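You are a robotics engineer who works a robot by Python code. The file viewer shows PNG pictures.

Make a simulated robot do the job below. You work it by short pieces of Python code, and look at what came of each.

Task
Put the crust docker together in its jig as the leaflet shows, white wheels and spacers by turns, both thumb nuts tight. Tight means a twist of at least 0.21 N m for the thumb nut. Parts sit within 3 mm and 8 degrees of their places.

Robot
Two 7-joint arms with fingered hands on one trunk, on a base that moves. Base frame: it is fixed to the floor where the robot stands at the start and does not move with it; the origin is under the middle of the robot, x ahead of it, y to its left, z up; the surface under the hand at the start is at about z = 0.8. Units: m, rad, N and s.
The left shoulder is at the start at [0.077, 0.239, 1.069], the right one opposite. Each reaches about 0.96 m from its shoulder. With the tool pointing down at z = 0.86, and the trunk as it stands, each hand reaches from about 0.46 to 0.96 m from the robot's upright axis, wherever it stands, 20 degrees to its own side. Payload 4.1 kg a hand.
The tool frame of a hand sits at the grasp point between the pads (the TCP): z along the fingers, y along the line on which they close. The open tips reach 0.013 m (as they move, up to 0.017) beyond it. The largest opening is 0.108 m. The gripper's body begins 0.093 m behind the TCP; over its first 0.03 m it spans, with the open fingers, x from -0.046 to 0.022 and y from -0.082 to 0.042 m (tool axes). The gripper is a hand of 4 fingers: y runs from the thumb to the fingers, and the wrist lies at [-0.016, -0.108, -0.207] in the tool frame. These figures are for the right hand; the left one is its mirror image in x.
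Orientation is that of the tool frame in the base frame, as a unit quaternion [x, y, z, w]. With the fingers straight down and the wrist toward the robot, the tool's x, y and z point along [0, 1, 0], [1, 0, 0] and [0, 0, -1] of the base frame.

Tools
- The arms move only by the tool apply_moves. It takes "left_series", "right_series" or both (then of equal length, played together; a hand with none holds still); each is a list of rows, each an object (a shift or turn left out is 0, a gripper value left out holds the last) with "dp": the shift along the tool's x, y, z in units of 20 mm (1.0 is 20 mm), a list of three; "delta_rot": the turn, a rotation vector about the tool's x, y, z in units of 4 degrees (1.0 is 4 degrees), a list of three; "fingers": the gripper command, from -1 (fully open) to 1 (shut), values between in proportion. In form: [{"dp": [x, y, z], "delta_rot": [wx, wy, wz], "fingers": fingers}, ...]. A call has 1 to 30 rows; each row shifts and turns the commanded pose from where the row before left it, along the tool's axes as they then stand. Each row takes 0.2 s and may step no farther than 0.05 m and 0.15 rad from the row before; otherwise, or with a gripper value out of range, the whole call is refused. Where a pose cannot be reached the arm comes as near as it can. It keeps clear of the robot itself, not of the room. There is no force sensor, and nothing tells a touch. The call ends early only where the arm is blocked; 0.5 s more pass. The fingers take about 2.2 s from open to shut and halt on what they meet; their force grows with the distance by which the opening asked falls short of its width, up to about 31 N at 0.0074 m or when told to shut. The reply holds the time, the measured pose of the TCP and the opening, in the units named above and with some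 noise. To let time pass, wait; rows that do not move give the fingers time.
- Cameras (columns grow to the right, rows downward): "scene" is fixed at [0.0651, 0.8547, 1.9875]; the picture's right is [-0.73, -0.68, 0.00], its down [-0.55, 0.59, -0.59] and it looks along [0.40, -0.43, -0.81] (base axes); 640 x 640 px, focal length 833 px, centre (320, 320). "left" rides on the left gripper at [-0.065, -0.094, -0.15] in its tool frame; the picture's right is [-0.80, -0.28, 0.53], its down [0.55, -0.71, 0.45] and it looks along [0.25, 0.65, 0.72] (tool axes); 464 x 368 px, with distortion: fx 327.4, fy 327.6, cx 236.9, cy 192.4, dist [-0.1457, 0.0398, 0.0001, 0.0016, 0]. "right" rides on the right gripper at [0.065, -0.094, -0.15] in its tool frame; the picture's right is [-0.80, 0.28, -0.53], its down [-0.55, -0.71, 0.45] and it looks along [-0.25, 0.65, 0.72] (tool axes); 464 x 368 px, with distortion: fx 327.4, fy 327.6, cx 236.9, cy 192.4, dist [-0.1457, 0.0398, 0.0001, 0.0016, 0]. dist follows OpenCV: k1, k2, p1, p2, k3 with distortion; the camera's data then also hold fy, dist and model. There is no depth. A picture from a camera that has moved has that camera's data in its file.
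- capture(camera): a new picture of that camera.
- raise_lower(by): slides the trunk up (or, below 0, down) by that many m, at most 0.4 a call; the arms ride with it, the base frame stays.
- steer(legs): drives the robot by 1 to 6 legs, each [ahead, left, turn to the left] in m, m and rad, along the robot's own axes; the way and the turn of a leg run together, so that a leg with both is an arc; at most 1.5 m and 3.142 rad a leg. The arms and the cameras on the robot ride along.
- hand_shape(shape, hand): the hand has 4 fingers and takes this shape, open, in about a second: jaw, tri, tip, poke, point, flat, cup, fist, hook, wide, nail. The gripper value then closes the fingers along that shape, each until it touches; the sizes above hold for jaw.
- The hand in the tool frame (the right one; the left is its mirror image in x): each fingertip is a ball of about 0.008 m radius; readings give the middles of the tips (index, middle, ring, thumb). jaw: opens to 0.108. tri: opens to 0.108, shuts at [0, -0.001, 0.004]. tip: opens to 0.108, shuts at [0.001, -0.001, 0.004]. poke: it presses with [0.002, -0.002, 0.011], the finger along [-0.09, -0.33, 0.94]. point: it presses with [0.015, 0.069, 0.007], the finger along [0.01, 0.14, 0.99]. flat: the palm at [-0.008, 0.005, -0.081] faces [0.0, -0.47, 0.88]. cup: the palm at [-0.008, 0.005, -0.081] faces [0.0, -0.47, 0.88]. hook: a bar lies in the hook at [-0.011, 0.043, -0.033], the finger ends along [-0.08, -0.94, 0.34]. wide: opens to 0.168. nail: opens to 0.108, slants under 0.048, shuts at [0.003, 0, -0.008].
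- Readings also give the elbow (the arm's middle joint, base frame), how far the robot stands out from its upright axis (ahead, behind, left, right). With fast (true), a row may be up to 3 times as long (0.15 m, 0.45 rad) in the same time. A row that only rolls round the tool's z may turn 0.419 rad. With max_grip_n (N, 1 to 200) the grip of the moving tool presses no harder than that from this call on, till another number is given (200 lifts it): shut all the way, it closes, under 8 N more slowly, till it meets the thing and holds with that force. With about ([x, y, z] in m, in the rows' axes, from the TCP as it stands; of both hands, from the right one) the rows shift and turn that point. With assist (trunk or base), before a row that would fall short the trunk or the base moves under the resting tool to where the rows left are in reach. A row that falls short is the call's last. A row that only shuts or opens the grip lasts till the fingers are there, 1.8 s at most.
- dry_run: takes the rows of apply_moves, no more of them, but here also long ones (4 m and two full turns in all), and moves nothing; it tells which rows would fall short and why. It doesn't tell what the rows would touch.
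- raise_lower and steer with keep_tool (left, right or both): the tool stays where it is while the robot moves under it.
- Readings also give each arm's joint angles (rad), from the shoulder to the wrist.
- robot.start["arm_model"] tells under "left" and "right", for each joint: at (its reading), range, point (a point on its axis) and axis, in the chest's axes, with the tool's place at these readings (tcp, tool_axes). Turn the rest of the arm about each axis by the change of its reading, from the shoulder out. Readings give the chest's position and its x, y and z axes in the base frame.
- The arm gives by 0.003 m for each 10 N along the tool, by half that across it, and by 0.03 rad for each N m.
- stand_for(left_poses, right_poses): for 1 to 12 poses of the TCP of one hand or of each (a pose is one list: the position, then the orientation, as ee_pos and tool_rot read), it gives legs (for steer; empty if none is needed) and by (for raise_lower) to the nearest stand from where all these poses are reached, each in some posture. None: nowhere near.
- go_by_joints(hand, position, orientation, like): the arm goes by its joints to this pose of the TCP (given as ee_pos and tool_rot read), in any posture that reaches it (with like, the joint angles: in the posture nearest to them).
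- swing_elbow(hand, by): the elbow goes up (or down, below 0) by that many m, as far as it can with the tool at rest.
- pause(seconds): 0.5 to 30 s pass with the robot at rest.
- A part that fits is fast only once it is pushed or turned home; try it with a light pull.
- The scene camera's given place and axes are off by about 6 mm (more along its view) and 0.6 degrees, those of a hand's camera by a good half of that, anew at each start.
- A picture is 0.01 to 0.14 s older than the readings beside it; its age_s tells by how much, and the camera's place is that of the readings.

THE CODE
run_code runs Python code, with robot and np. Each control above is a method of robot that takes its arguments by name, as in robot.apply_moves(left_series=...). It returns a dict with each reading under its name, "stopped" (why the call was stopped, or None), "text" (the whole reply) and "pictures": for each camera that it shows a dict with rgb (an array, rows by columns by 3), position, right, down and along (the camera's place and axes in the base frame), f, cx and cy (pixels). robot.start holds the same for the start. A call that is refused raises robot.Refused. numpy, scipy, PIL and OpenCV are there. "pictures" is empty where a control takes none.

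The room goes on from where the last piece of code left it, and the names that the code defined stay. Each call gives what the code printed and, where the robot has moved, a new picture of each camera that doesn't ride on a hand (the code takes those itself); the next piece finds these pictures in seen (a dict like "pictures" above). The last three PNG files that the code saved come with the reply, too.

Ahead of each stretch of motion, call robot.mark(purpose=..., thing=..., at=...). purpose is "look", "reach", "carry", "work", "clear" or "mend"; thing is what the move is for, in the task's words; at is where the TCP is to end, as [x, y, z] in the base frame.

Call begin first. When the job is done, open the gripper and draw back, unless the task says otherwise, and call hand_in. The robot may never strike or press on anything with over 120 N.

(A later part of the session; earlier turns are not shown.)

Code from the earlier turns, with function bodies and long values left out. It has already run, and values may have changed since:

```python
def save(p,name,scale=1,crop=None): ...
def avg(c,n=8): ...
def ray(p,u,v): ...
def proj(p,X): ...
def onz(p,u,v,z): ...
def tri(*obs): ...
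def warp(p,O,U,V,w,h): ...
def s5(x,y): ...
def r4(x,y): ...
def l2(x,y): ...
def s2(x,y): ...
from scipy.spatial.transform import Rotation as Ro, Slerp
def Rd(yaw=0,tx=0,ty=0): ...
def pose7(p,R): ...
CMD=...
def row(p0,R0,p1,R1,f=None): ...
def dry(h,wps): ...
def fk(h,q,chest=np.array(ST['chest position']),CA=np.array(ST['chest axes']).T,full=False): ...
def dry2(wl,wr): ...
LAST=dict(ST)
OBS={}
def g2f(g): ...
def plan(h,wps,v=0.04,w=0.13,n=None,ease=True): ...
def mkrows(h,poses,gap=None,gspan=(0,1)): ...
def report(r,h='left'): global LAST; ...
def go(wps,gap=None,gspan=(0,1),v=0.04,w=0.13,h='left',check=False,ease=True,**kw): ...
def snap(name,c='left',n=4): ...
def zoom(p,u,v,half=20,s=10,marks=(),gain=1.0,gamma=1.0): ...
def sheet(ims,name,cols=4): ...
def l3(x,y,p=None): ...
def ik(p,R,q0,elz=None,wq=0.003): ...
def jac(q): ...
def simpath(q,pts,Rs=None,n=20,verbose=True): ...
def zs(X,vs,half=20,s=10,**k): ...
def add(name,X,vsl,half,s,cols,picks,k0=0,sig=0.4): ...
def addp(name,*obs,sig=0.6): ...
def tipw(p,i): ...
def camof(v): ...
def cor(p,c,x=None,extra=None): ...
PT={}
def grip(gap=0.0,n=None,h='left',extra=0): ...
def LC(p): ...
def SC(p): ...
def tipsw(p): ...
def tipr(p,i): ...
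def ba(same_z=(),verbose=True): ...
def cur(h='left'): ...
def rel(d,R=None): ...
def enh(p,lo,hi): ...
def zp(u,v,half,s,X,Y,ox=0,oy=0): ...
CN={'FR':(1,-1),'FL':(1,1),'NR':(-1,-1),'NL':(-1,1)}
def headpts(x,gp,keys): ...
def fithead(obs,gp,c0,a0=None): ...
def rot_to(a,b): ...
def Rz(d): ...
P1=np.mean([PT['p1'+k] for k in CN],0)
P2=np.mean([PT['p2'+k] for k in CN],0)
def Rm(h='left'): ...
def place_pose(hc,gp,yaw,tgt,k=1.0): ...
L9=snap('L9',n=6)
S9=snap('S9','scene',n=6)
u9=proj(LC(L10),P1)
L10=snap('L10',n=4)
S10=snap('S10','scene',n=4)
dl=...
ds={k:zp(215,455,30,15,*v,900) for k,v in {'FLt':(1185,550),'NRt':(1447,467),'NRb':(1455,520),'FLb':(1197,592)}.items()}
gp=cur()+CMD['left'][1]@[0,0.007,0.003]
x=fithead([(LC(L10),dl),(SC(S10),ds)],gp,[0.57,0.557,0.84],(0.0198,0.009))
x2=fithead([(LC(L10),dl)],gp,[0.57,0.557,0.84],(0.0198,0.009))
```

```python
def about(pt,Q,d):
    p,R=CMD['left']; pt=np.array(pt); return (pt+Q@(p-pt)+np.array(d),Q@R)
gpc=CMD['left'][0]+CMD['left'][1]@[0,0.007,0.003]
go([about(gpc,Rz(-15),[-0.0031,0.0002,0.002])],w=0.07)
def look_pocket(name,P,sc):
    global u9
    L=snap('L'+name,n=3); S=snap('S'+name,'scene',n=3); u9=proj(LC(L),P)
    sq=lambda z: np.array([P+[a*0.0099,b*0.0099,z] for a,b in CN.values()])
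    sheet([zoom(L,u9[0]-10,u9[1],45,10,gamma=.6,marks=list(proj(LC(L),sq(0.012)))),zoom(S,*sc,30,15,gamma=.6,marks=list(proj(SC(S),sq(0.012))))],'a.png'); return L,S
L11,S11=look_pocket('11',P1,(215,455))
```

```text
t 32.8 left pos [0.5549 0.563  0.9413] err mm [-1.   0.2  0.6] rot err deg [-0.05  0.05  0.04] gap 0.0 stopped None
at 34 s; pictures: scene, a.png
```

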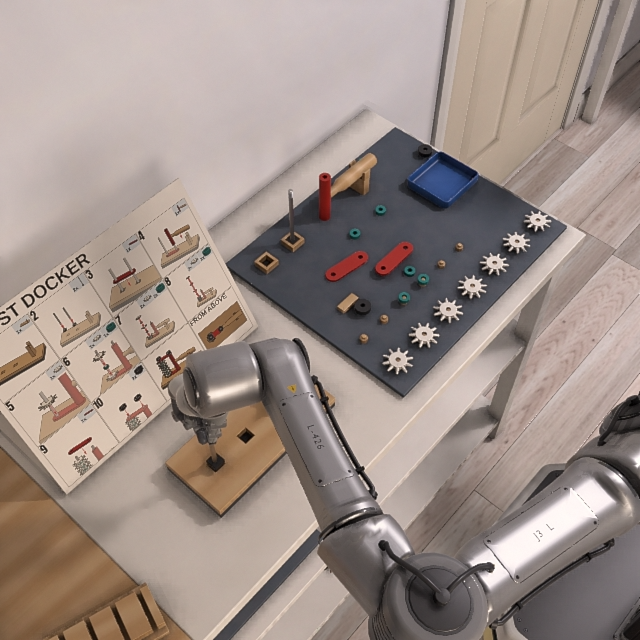

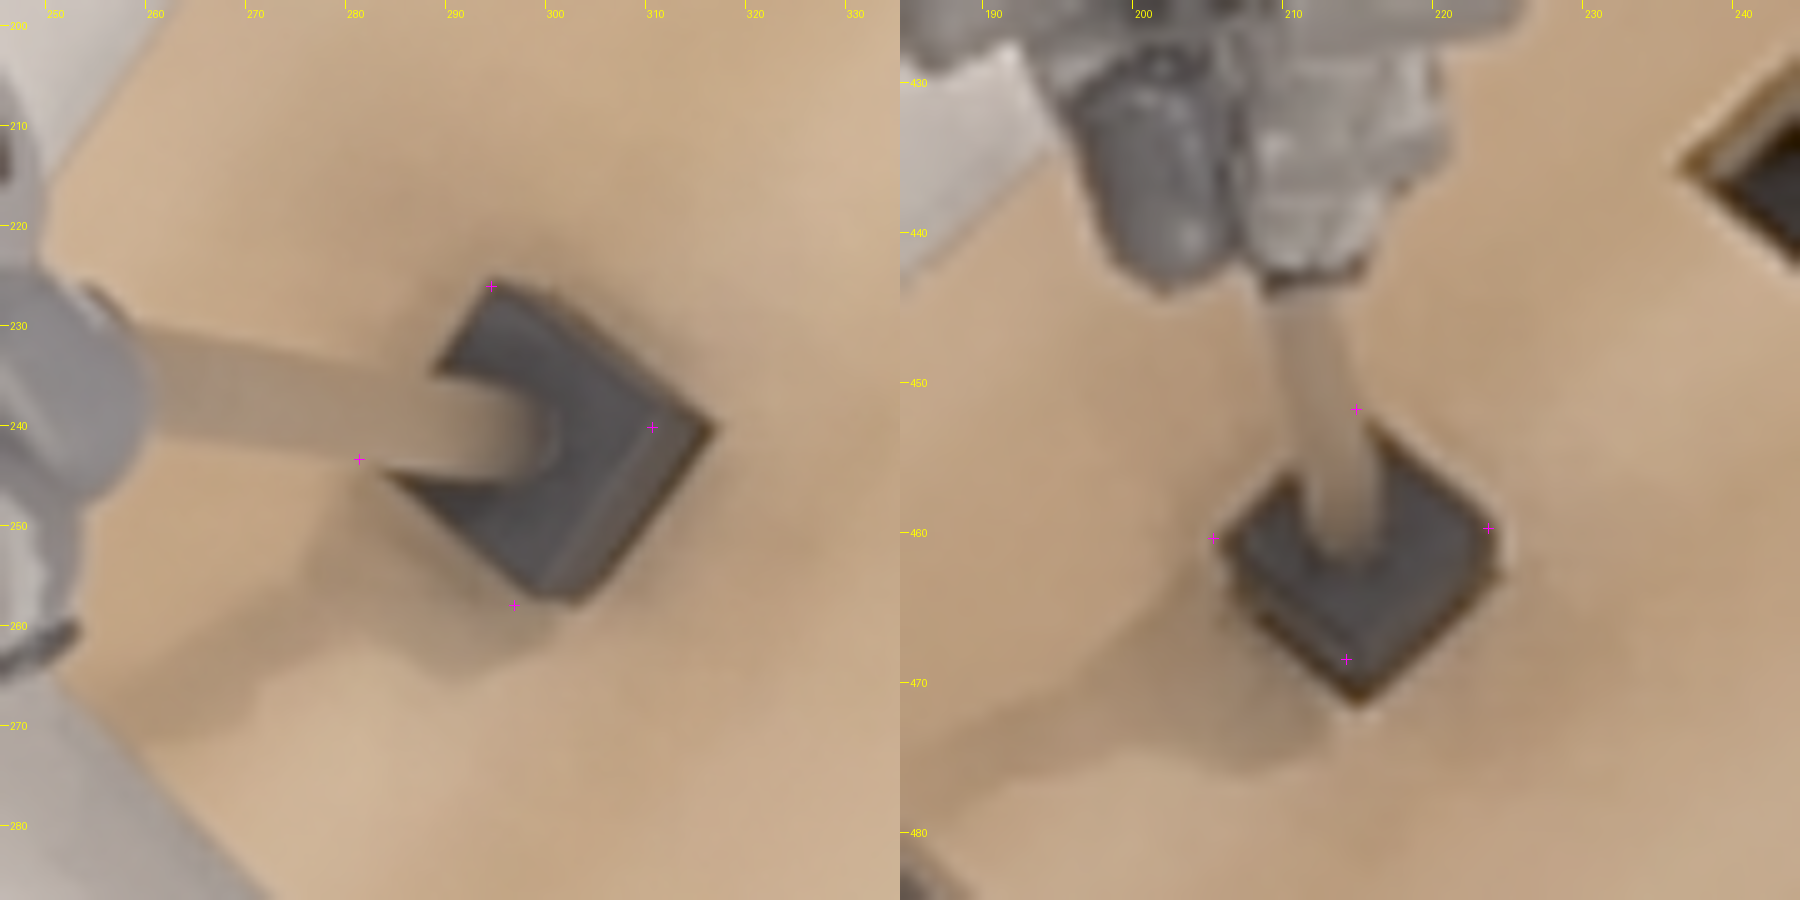

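```python
print(CMD['left'][0]+CMD['left'][1]@[0,0.007,0.003])
go([rel([0.002,-0.001,-0.004]),rel([0.005,-0.003,-0.012])],v=0.004)
L12,S12=look_pocket('12',P1,(215,455))
```

```text
[0.5619 0.5614 0.9362]
t 37.7 left pos [0.5613 0.5605 0.9295] err mm [0.4 0.7 0.8] rot err deg [-0.05  0.05  0.04] gap 0.0 stopped None
at 39 s; pictures: scene, a.png
```

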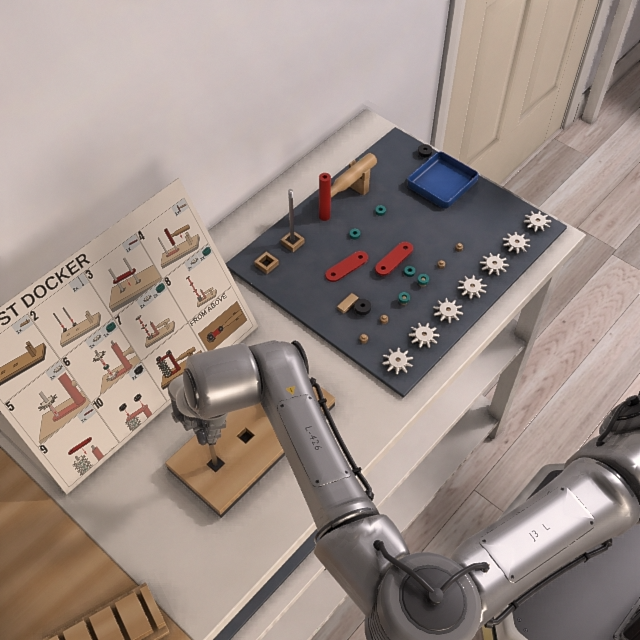

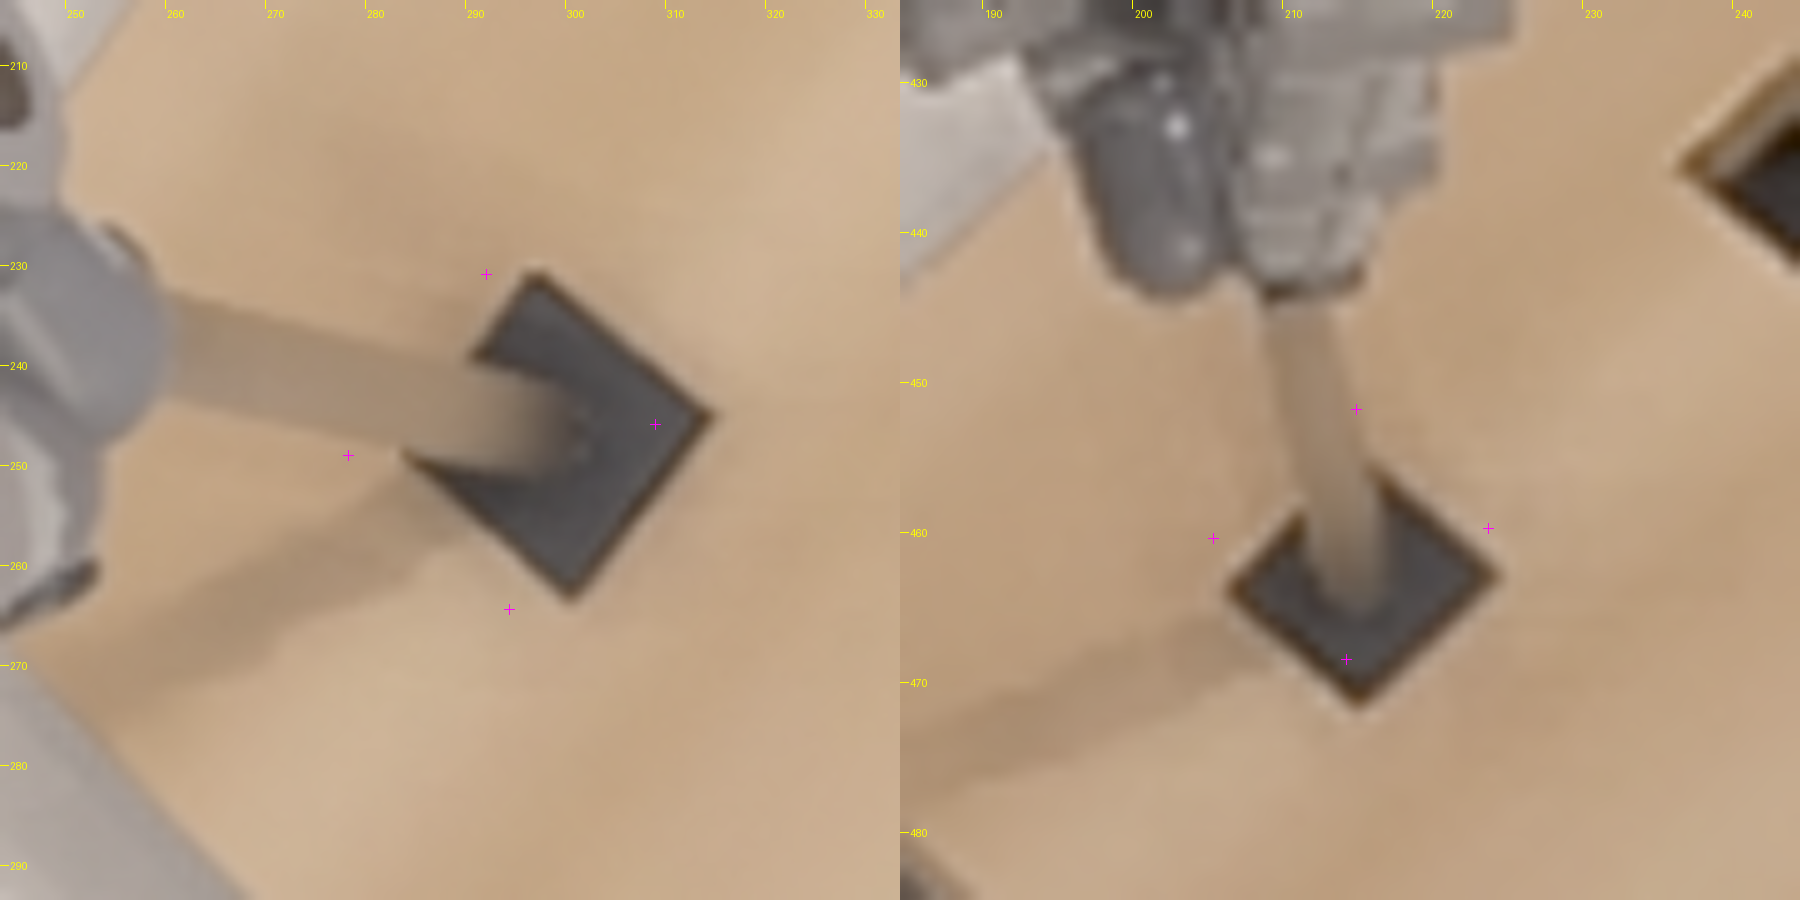

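```python
print({k:PT[k] for k in('Btop','Atop','tube','l1l','l1r','l2l','l2r')},np.mean([PT['B'+k] for k in CN],0))
robot.mark(purpose='clear',thing='first bolt',at=[0.565,0.555,0.99])
grip(0.034,30)
go([rel([0.002,0,0.03]),(CMD['left'][0]+[0.004,-0.002,0.062],Ro.from_matrix([Rd(),CMD['left'][1]]).mean().as_matrix())],v=0.03)
L13=snap('L13'); S13=snap('S13','scene'); save(L13,'l.png',3)
robot.mark(purpose='reach',thing='second bolt',at=[0.795,0.146,0.925])
go([([0.60,0.50,1.0],Rd()),([0.69,0.29,1.0],Rd()),([0.785,0.155,0.99],Rd()),([0.7948,0.146,0.975],Rd())],check=True)
print(LAST['left_joint angles'])
L14=snap('L14'); S14=snap('S14','scene'); save(L14,'l2.png',3)
```

```text
{'Btop': array([0.8005, 0.1458, 0.9512]), 'Atop': array([0.7989, 0.216 , 0.9512]), 'tube': array([0.8017, 0.0562, 0.9183]), 'l1l': array([0.6921, 0.1525, 0.8171]), 'l1r': array([0.683 , 0.0881, 0.817 ]), 'l2l': array([0.6316, 0.085 , 0.8243]), 'l2r': array([0.6329, 0.0198, 0.8243])} [0.8004 0.1463 0.8239]
t 40.9 left pos [0.5614 0.561  0.9295] err mm [0.5 1.2 0.8] rot err deg [-0.03  0.04  0.2 ] gap 0.0418 stopped None
  tips [[-0.0093, 0.0276, 0.0033], [0.0103, 0.0292, 0.0034], [0.0266, -0.007, -0.0598], [0.0022, -0.0245, 0.0032]]
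t 42.5 left pos [0.5655 0.5572 0.9904] err mm [ 0.6 -0.6 -0.3] rot err deg [-0.05  0.01 -0.07] gap 0.0362 stopped None
t 46.6 left pos [0.795  0.1456 0.9743] err mm [ 0.2 -0.4 -0.7] rot err deg [0.08 0.08 0.  ] gap 0.0363 stopped None
[1.349, 0.724, -0.93, 1.51, 0.941, -1.477, 0.967]
at 47 s; pictures: scene, l.png, l2.png
```

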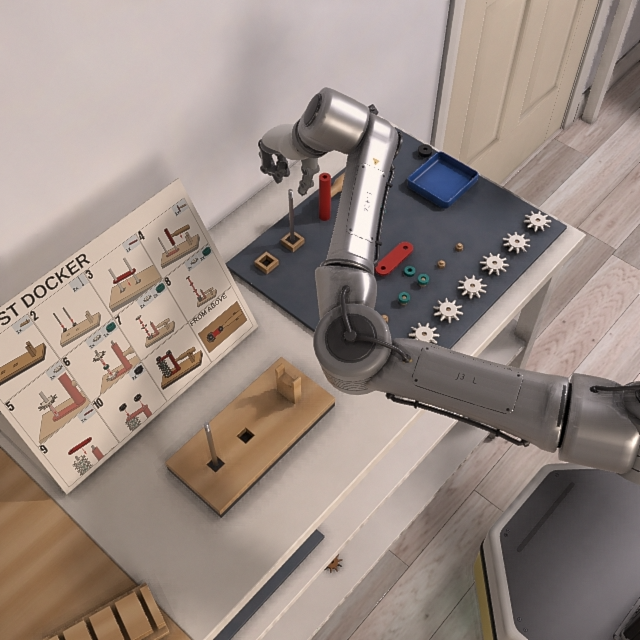

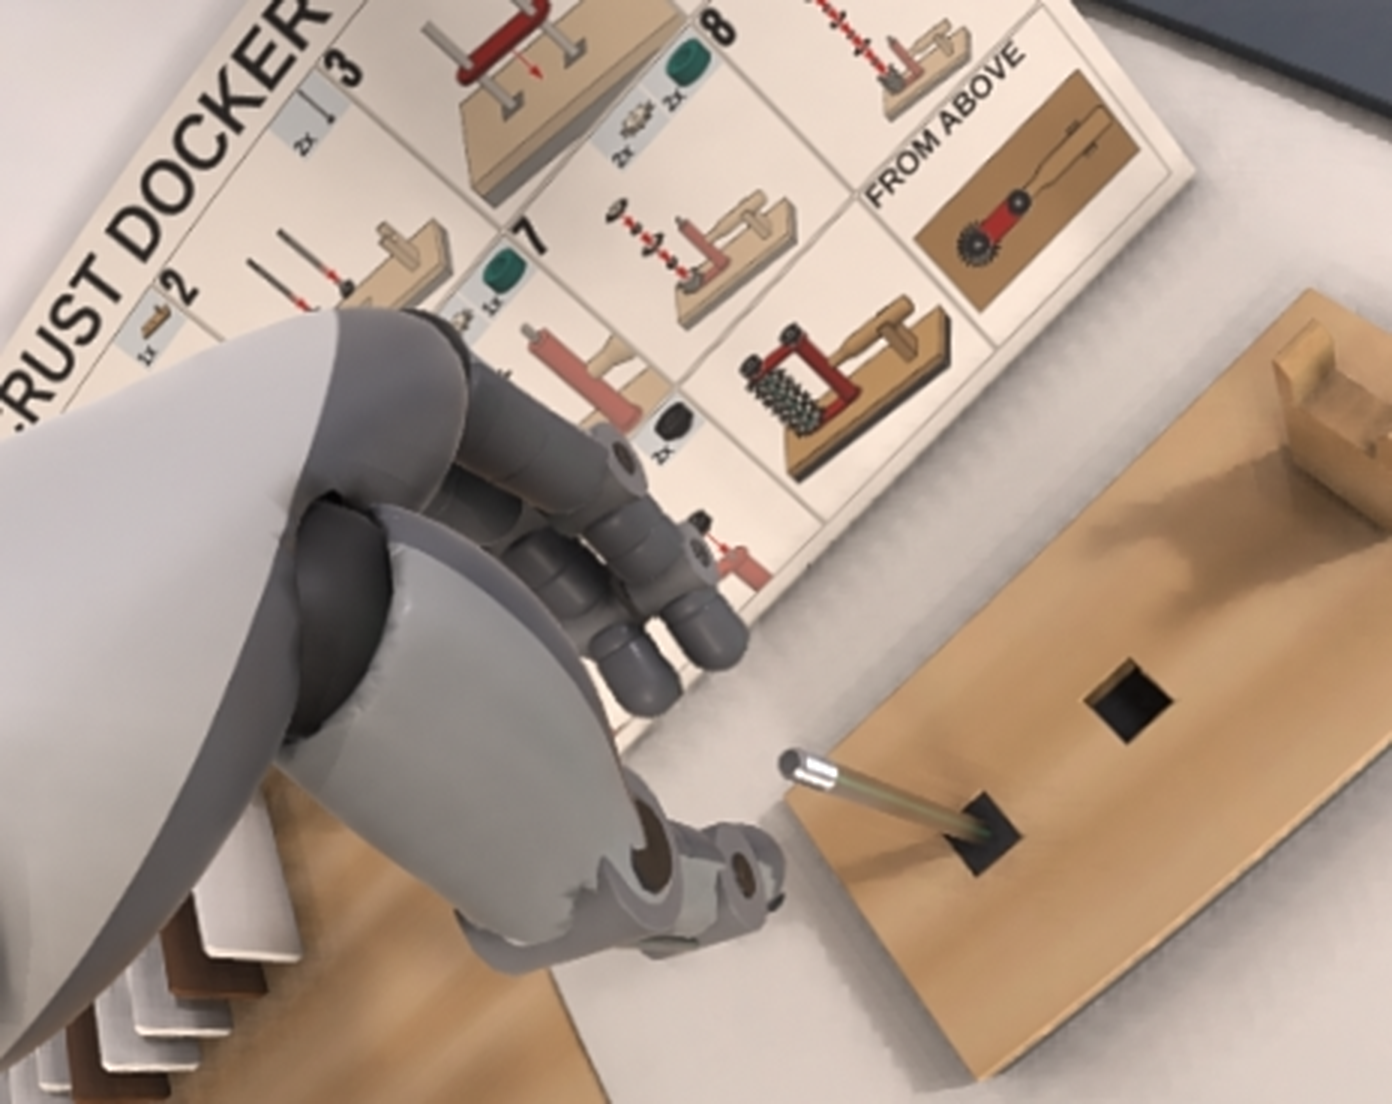

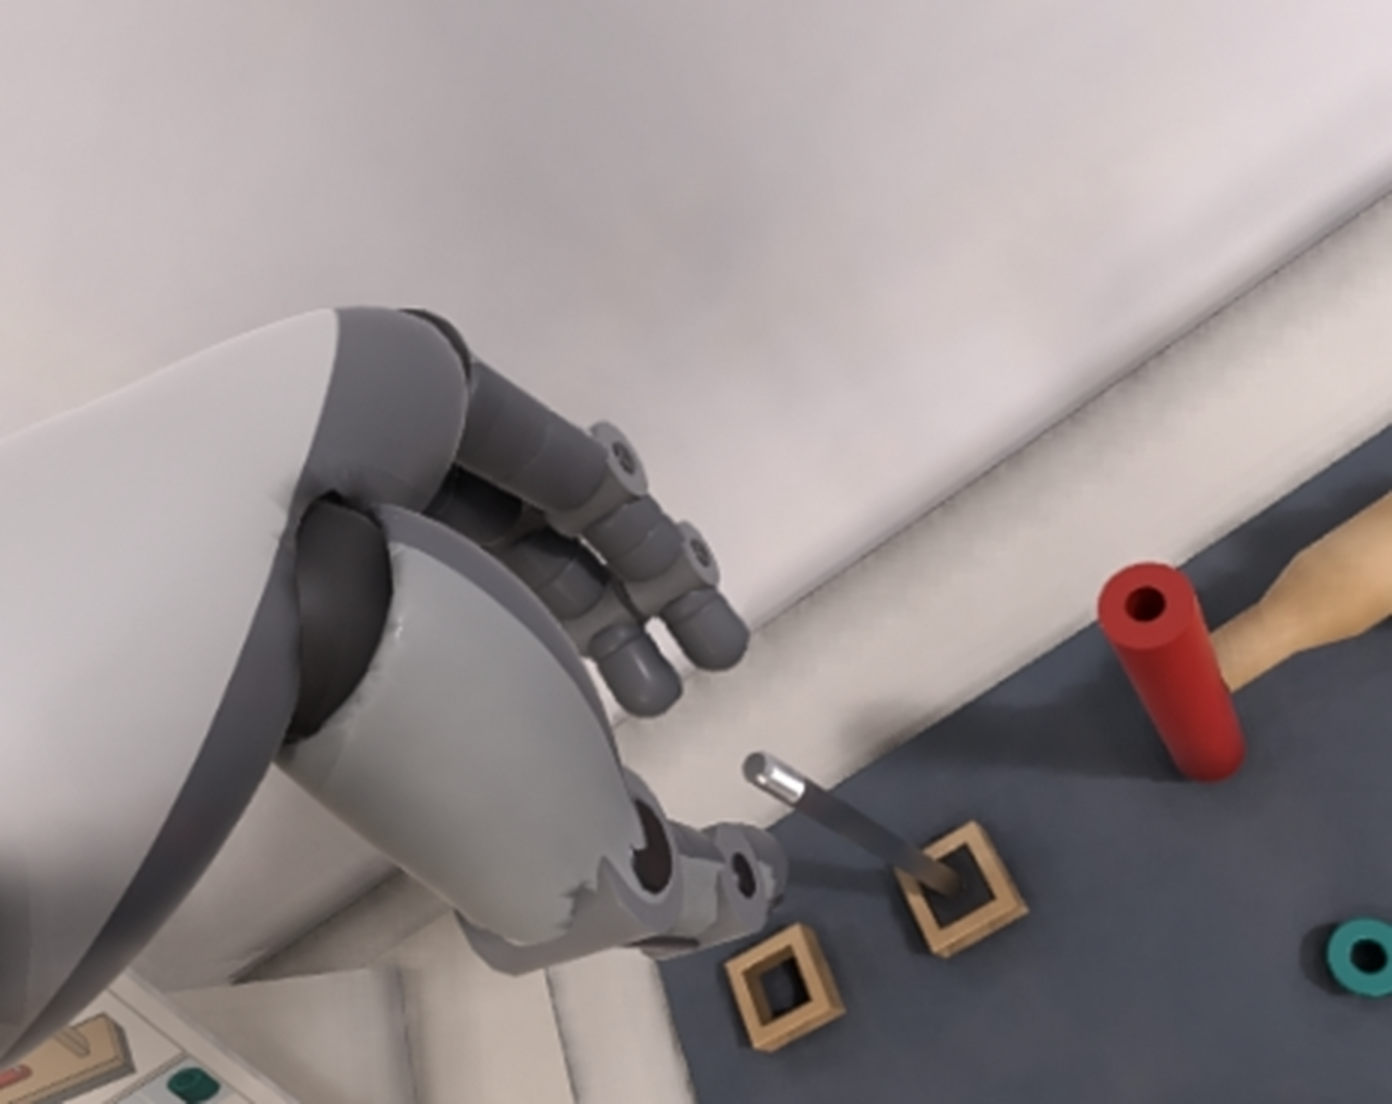

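```python
print(proj(LC(L14),PT['Btop'])*3+1,proj(LC(L14),PT['tube'])*3+1)
go([([0.7962,0.146,0.927],Rd())],gap=0.024,v=0.025)
grip(0,6.5,extra=2)
L15=snap('L15',n=2)
robot.mark(purpose='carry',thing='second bolt',at=[0.564,0.492,0.928])
go([rel([0,0,0.035])],v=0.012); print(LAST['left_fingertips'])
L16=snap('L16',n=3); S16=snap('S16','scene',n=3)
sheet([zoom(L15,260,260,90,5,gamma=.7),zoom(L16,260,260,90,5,gamma=.7)],'b.png')
sheet([zoom(enh(L16,20,110),300,276,28,16),zoom(enh(S16,20,110),292,222,14,32)],'a.png')
```

```text
[756.8868 761.7637] [1145.472   601.3467]
t 47.7 left pos [0.7955 0.1462 0.9274] err mm [-0.7  0.2  0.4] rot err deg [0.08 0.08 0.  ] gap 0.0221 stopped None
t 49.8 left pos [0.7966 0.1455 0.9268] err mm [ 0.4 -0.5 -0.2] rot err deg [0.08 0.24 0.  ] gap 0.0 stopped None
  tips [[-0.0089, 0.0011, 0.0026], [0.0106, 0.0052, 0.003], [0.0276, -0.006, -0.0684], [-0.0021, -0.006, 0.0015]]
t 51.1 left pos [0.7958 0.1473 0.9623] err mm [-0.4  1.3  0.3] rot err deg [ 0.08  0.08 -0.  ] gap 0.0 stopped None
[[-0.0092, 0.0015, 0.0042], [0.0099, 0.004, 0.0033], [0.0268, -0.0049, -0.0692], [-0.0021, -0.006, 0.0015]]
at 51 s; pictures: scene, b.png, a.png
```

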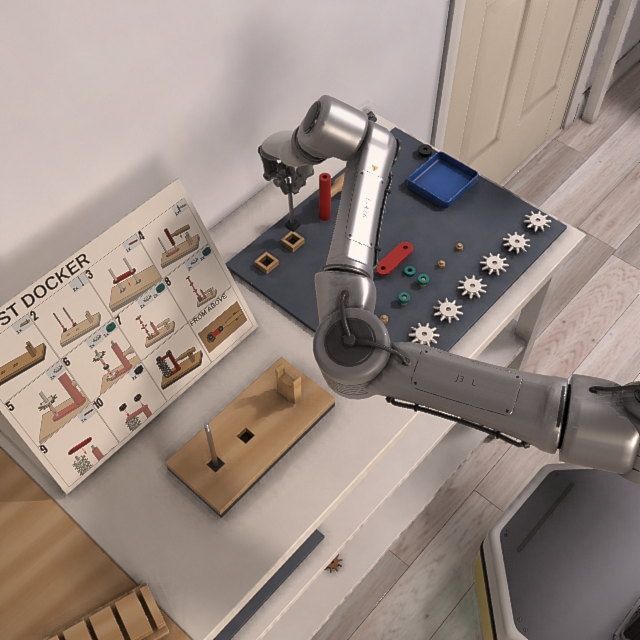

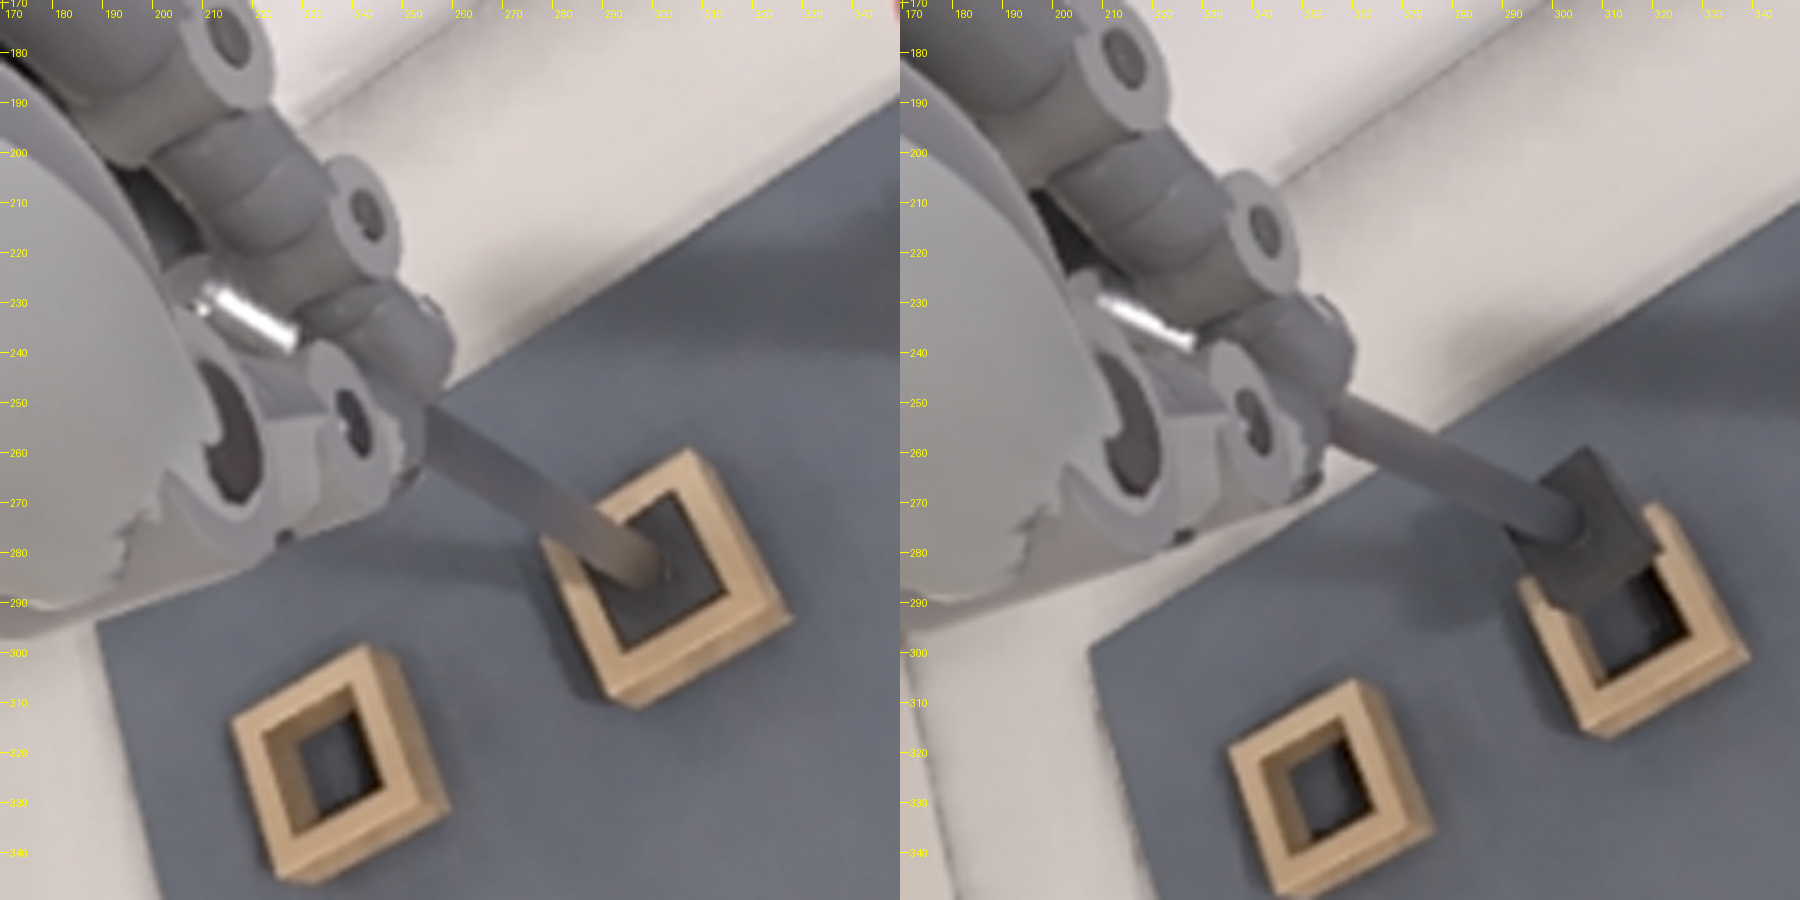

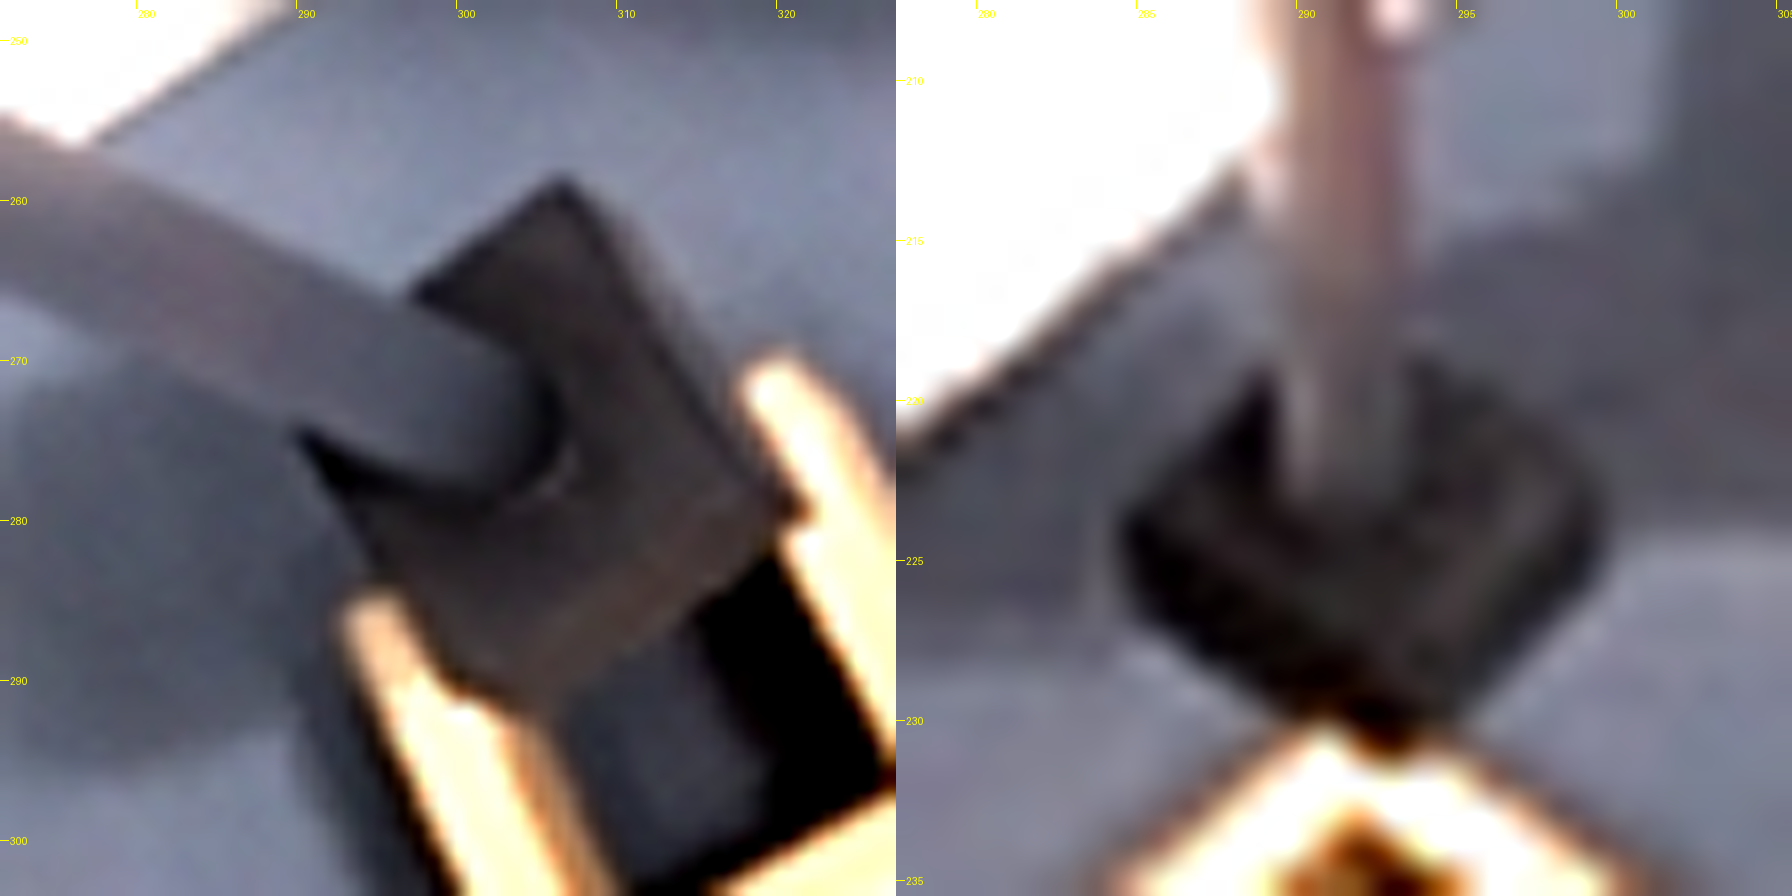

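```python
dl={k:zp(300,276,28,16,*v) for k,v in {'FRt':(565,172),'NRt':(758,485),'NLt':(465,680),'NRb':(818,515),'NLb':(528,722)}.items()}
ds={k:zp(292,222,14,32,*v,896) for k,v in {'FLt':(1112,515),'NRt':(1600,470),'FLb':(1120,590),'NLb':(1395,765),'NRb':(1612,545)}.items()}
gp=CMD['left'][0]+CMD['left'][1]@[0,0.005,0.003]
x=fithead([(LC(L16),dl),(SC(S16),ds)],gp,[0.8,0.146,0.86],(0.0198,0.009)); print(x[:3],np.degrees(x[3]),x[4:],x[:3]-gp)
yaw=1.1-np.degrees(x[3]); off=Rz(yaw)@(x[:3]-CMD['left'][0]); tgt=P2+[0,0,0.009+0.008]-off; print(tgt)
go([([0.775,0.165,0.99],Rd()),([0.665,0.33,1.0],Rd(yaw/2)),([0.575,0.475,0.985],Rd(yaw)),(tgt,Rd(yaw))],check=True,v=0.035)
L17,S17=look_pocket('17',P2,(245,428)); print(LAST['left_fingertips'],LAST['left_joint angles'])
```

```text
res 0.7067017481705307
[0.8054 0.1388 0.8577] 4.158876211686191 [0.0198 0.0088] [ 0.0042 -0.0072 -0.1013]
[0.5604 0.499  0.9465]
t 55.3 left pos [0.5618 0.4987 0.9474] err mm [ 1.4 -0.3  0.9] rot err deg [-0.07  0.25 -0.1 ] gap 0.0 stopped None
[[-0.0098, 0.0017, 0.0038], [0.0101, 0.003, 0.0045], [0.0269, -0.0059, -0.0684], [-0.0022, -0.004, 0.0029]] [0.545, 1.838, -0.543, 2.091, 1.449, -0.876, 0.618]
at 55 s; pictures: scene, a.png
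```

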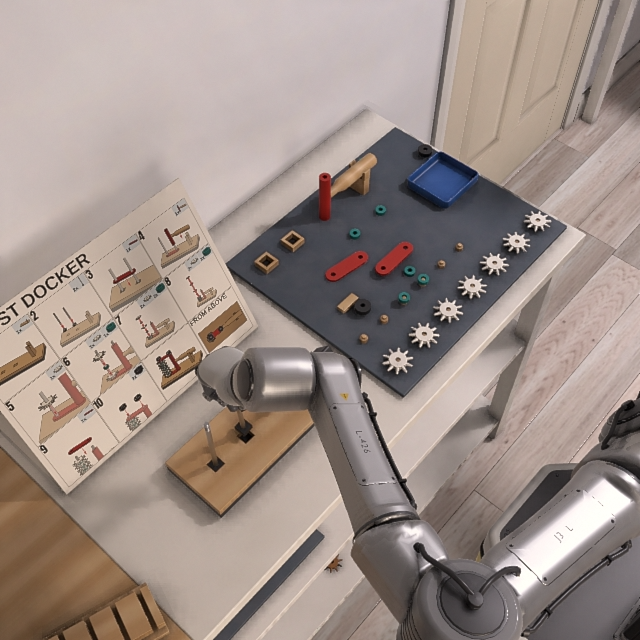

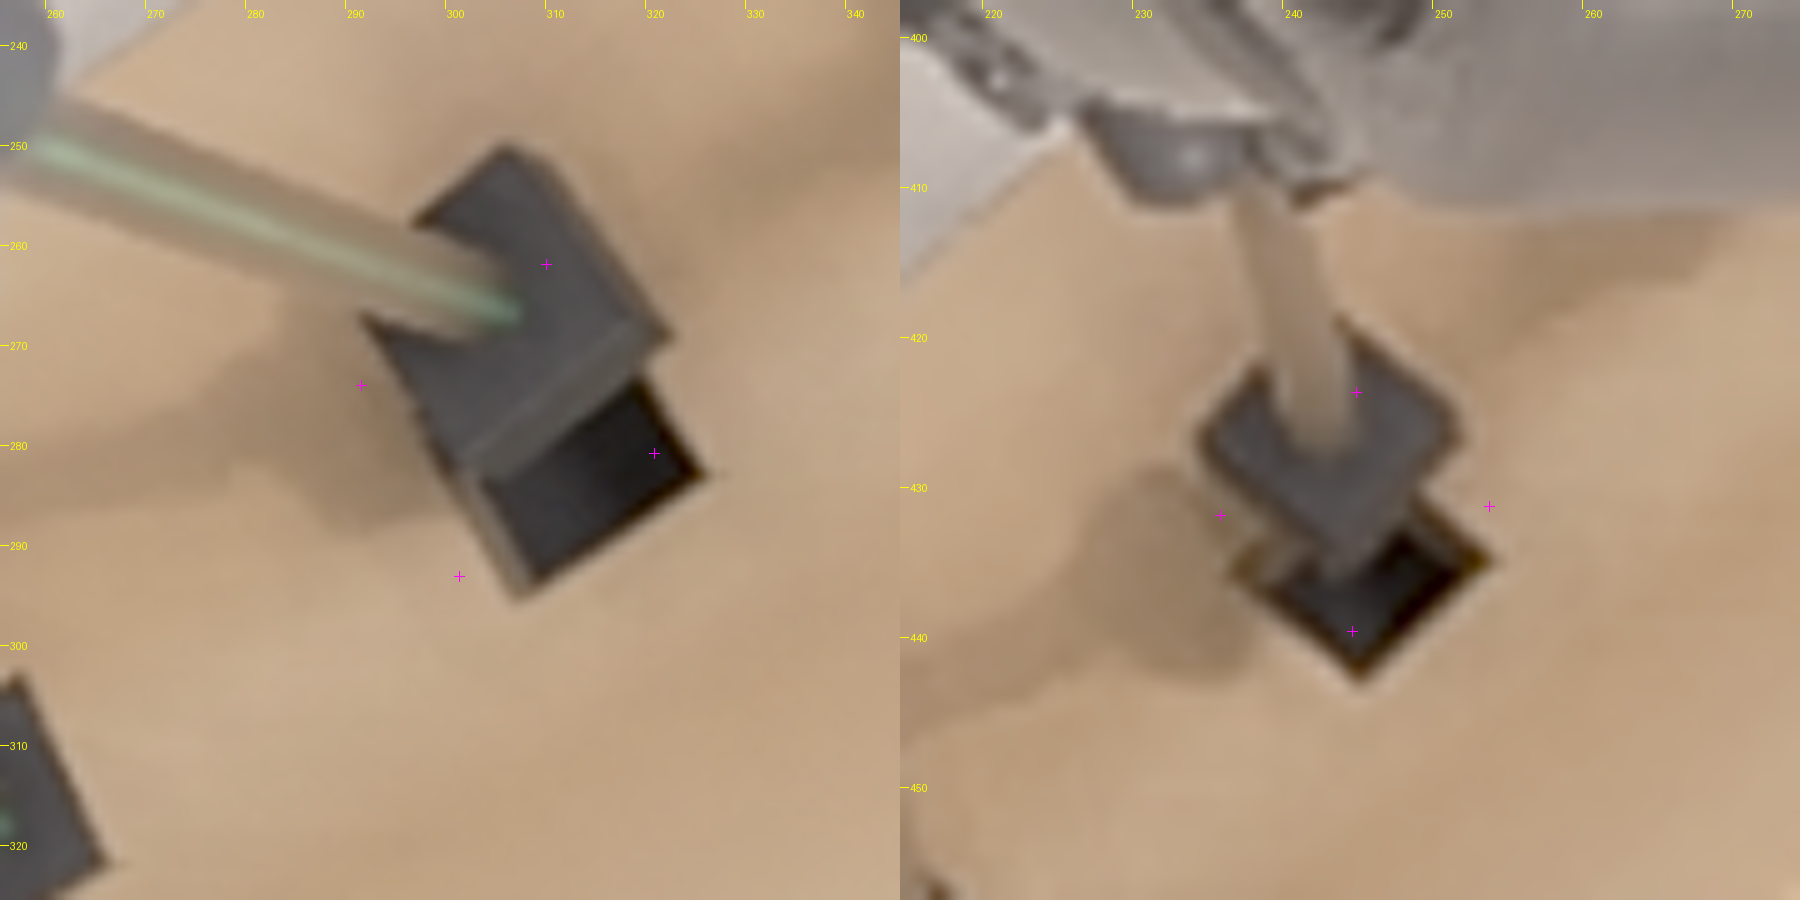

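```python
def shifted(p,d):
    q=dict(p); q['position']=p['position']+np.array(d); return q
Z=lambda v: zp(u9[0]-10,u9[1],45,10,*v)
e=np.mean([onz(LC(L17),*Z(v),P2[2])-PT[k] for k,v in {'p2NR':(711,475),'p2NL':(518,603)}.items()],0); print(e)
dl={k:Z(v) for k,v in {'FRt':(505,140),'NRb':(678,338),'NRt':(630,315),'NLt':(452,457),'NLb':(500,482),'FLt':(352,305)}.items()}
ds={k:zp(245,428,30,15,*v,900) for k,v in {'FLt':(1193,432),'NRt':(1458,415),'NRb':(1467,442),'NLb':(1338,585)}.items()}
gp=CMD['left'][0]+CMD['left'][1]@[0,0.006,0.003]
x=fithead([(shifted(LC(L17),-e),dl),(SC(S17),ds)],gp,[0.57,0.49,0.84],(0.0198,0.009)); print(x[:3],np.degrees(x[3]),x[4:],x[:3]-P2,x[:3]-gp)
d=P2+[0,0,0.009+0.0025]-x[:3]; print(d)
go([about(x[:3],Rz(1.1-np.degrees(x[3])),d)],v=0.004)
L18,S18=look_pocket('18',P2,(245,428))
```

```text
[ 0.0005 -0.0008  0.    ]
res 1.6794704262854339
[0.5765 0.488  0.8418] 4.5639092329552335 [0.0196 0.0091] [ 0.0073 -0.0034  0.0166] [ 0.0102 -0.0107 -0.1018]
[-0.0073  0.0034 -0.0051]
t 56.5 left pos [0.5532 0.5021 0.9413] err mm [-0.5 -1.2 -0.2] rot err deg [ 0.08 -0.09  0.04] gap 0.0 stopped None
at 56 s; pictures: scene, a.png
```

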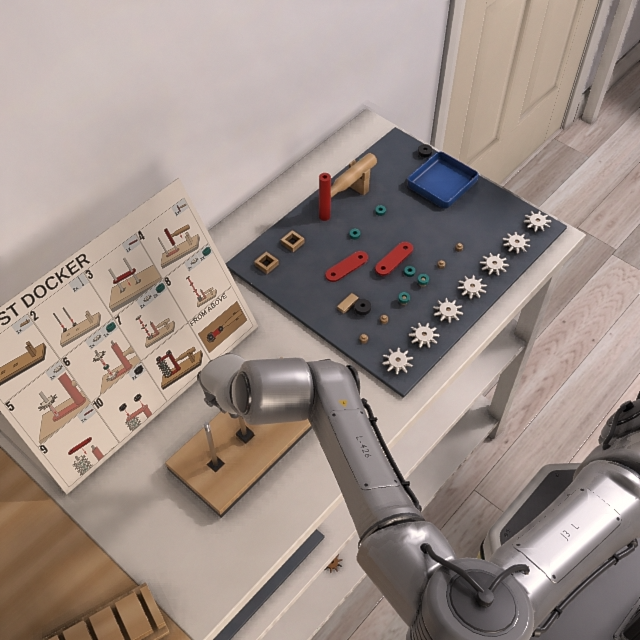

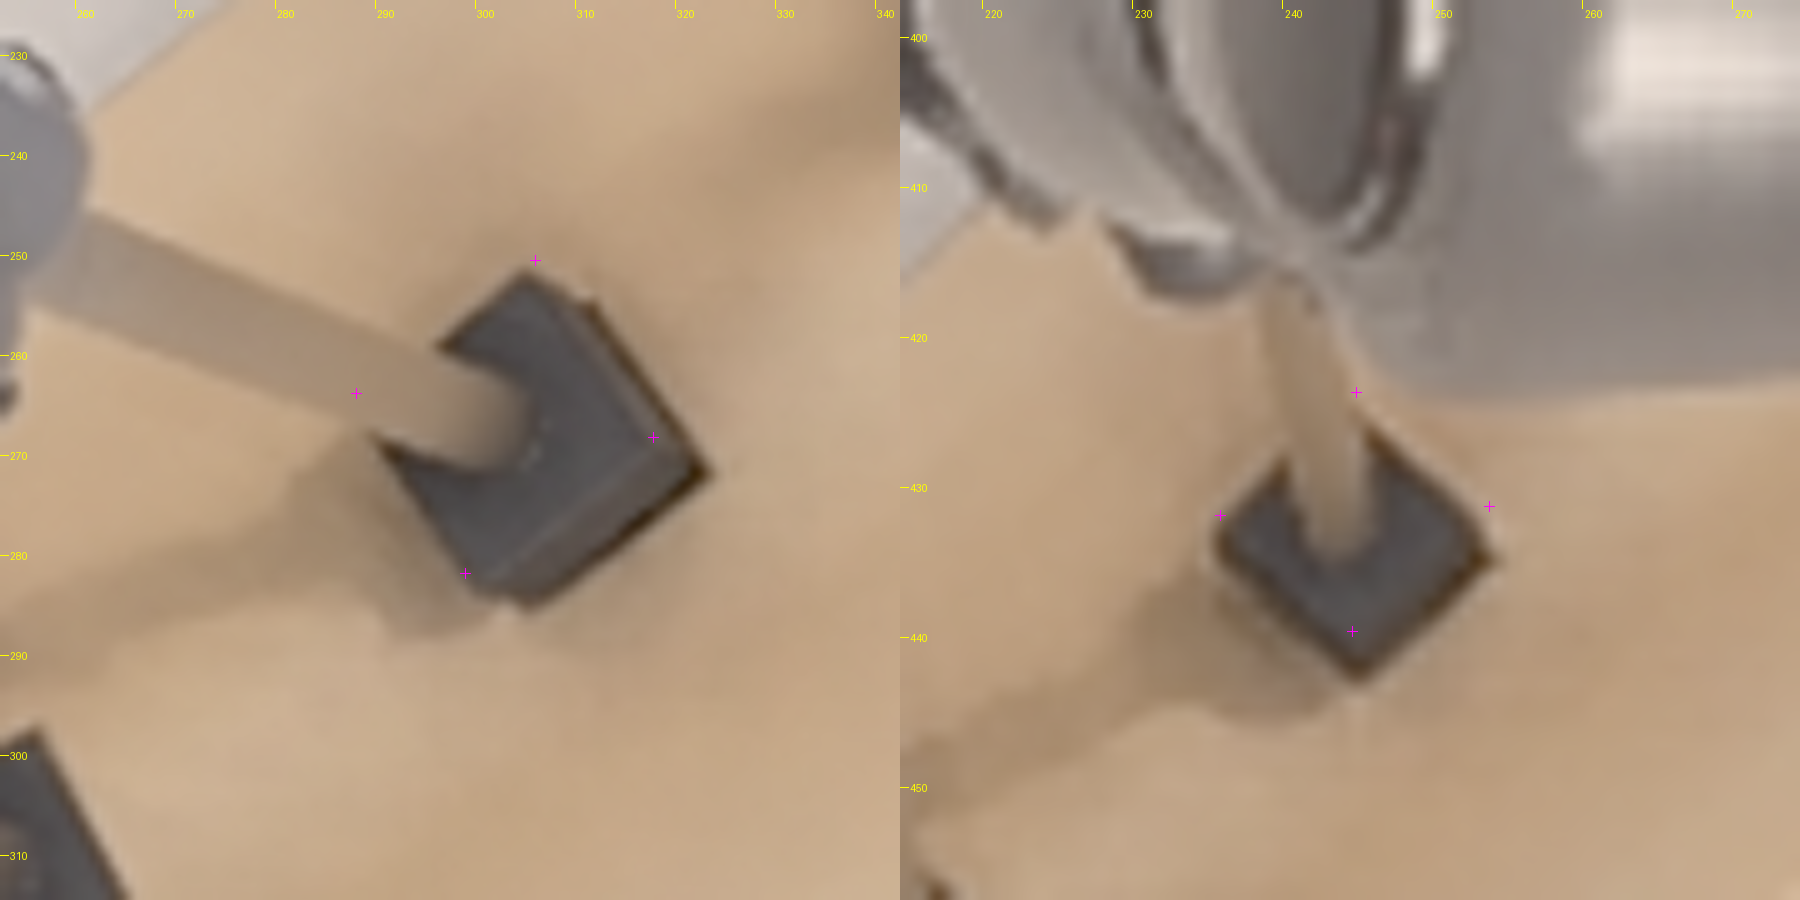

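```python
go([rel([0.0003,-0.0015,-0.003]),rel([0.005,-0.007,-0.007]),rel([0.009,-0.0105,-0.0125])],v=0.004)
L19,S19=look_pocket('19',P2,(245,428))
```

```text
t 58.1 left pos [0.5629 0.4915 0.9305] err mm [ 0.2 -1.3  1.5] rot err deg [ 0.08 -0.09  0.04] gap 0.0 stopped None
at 58 s; pictures: scene, a.png
```

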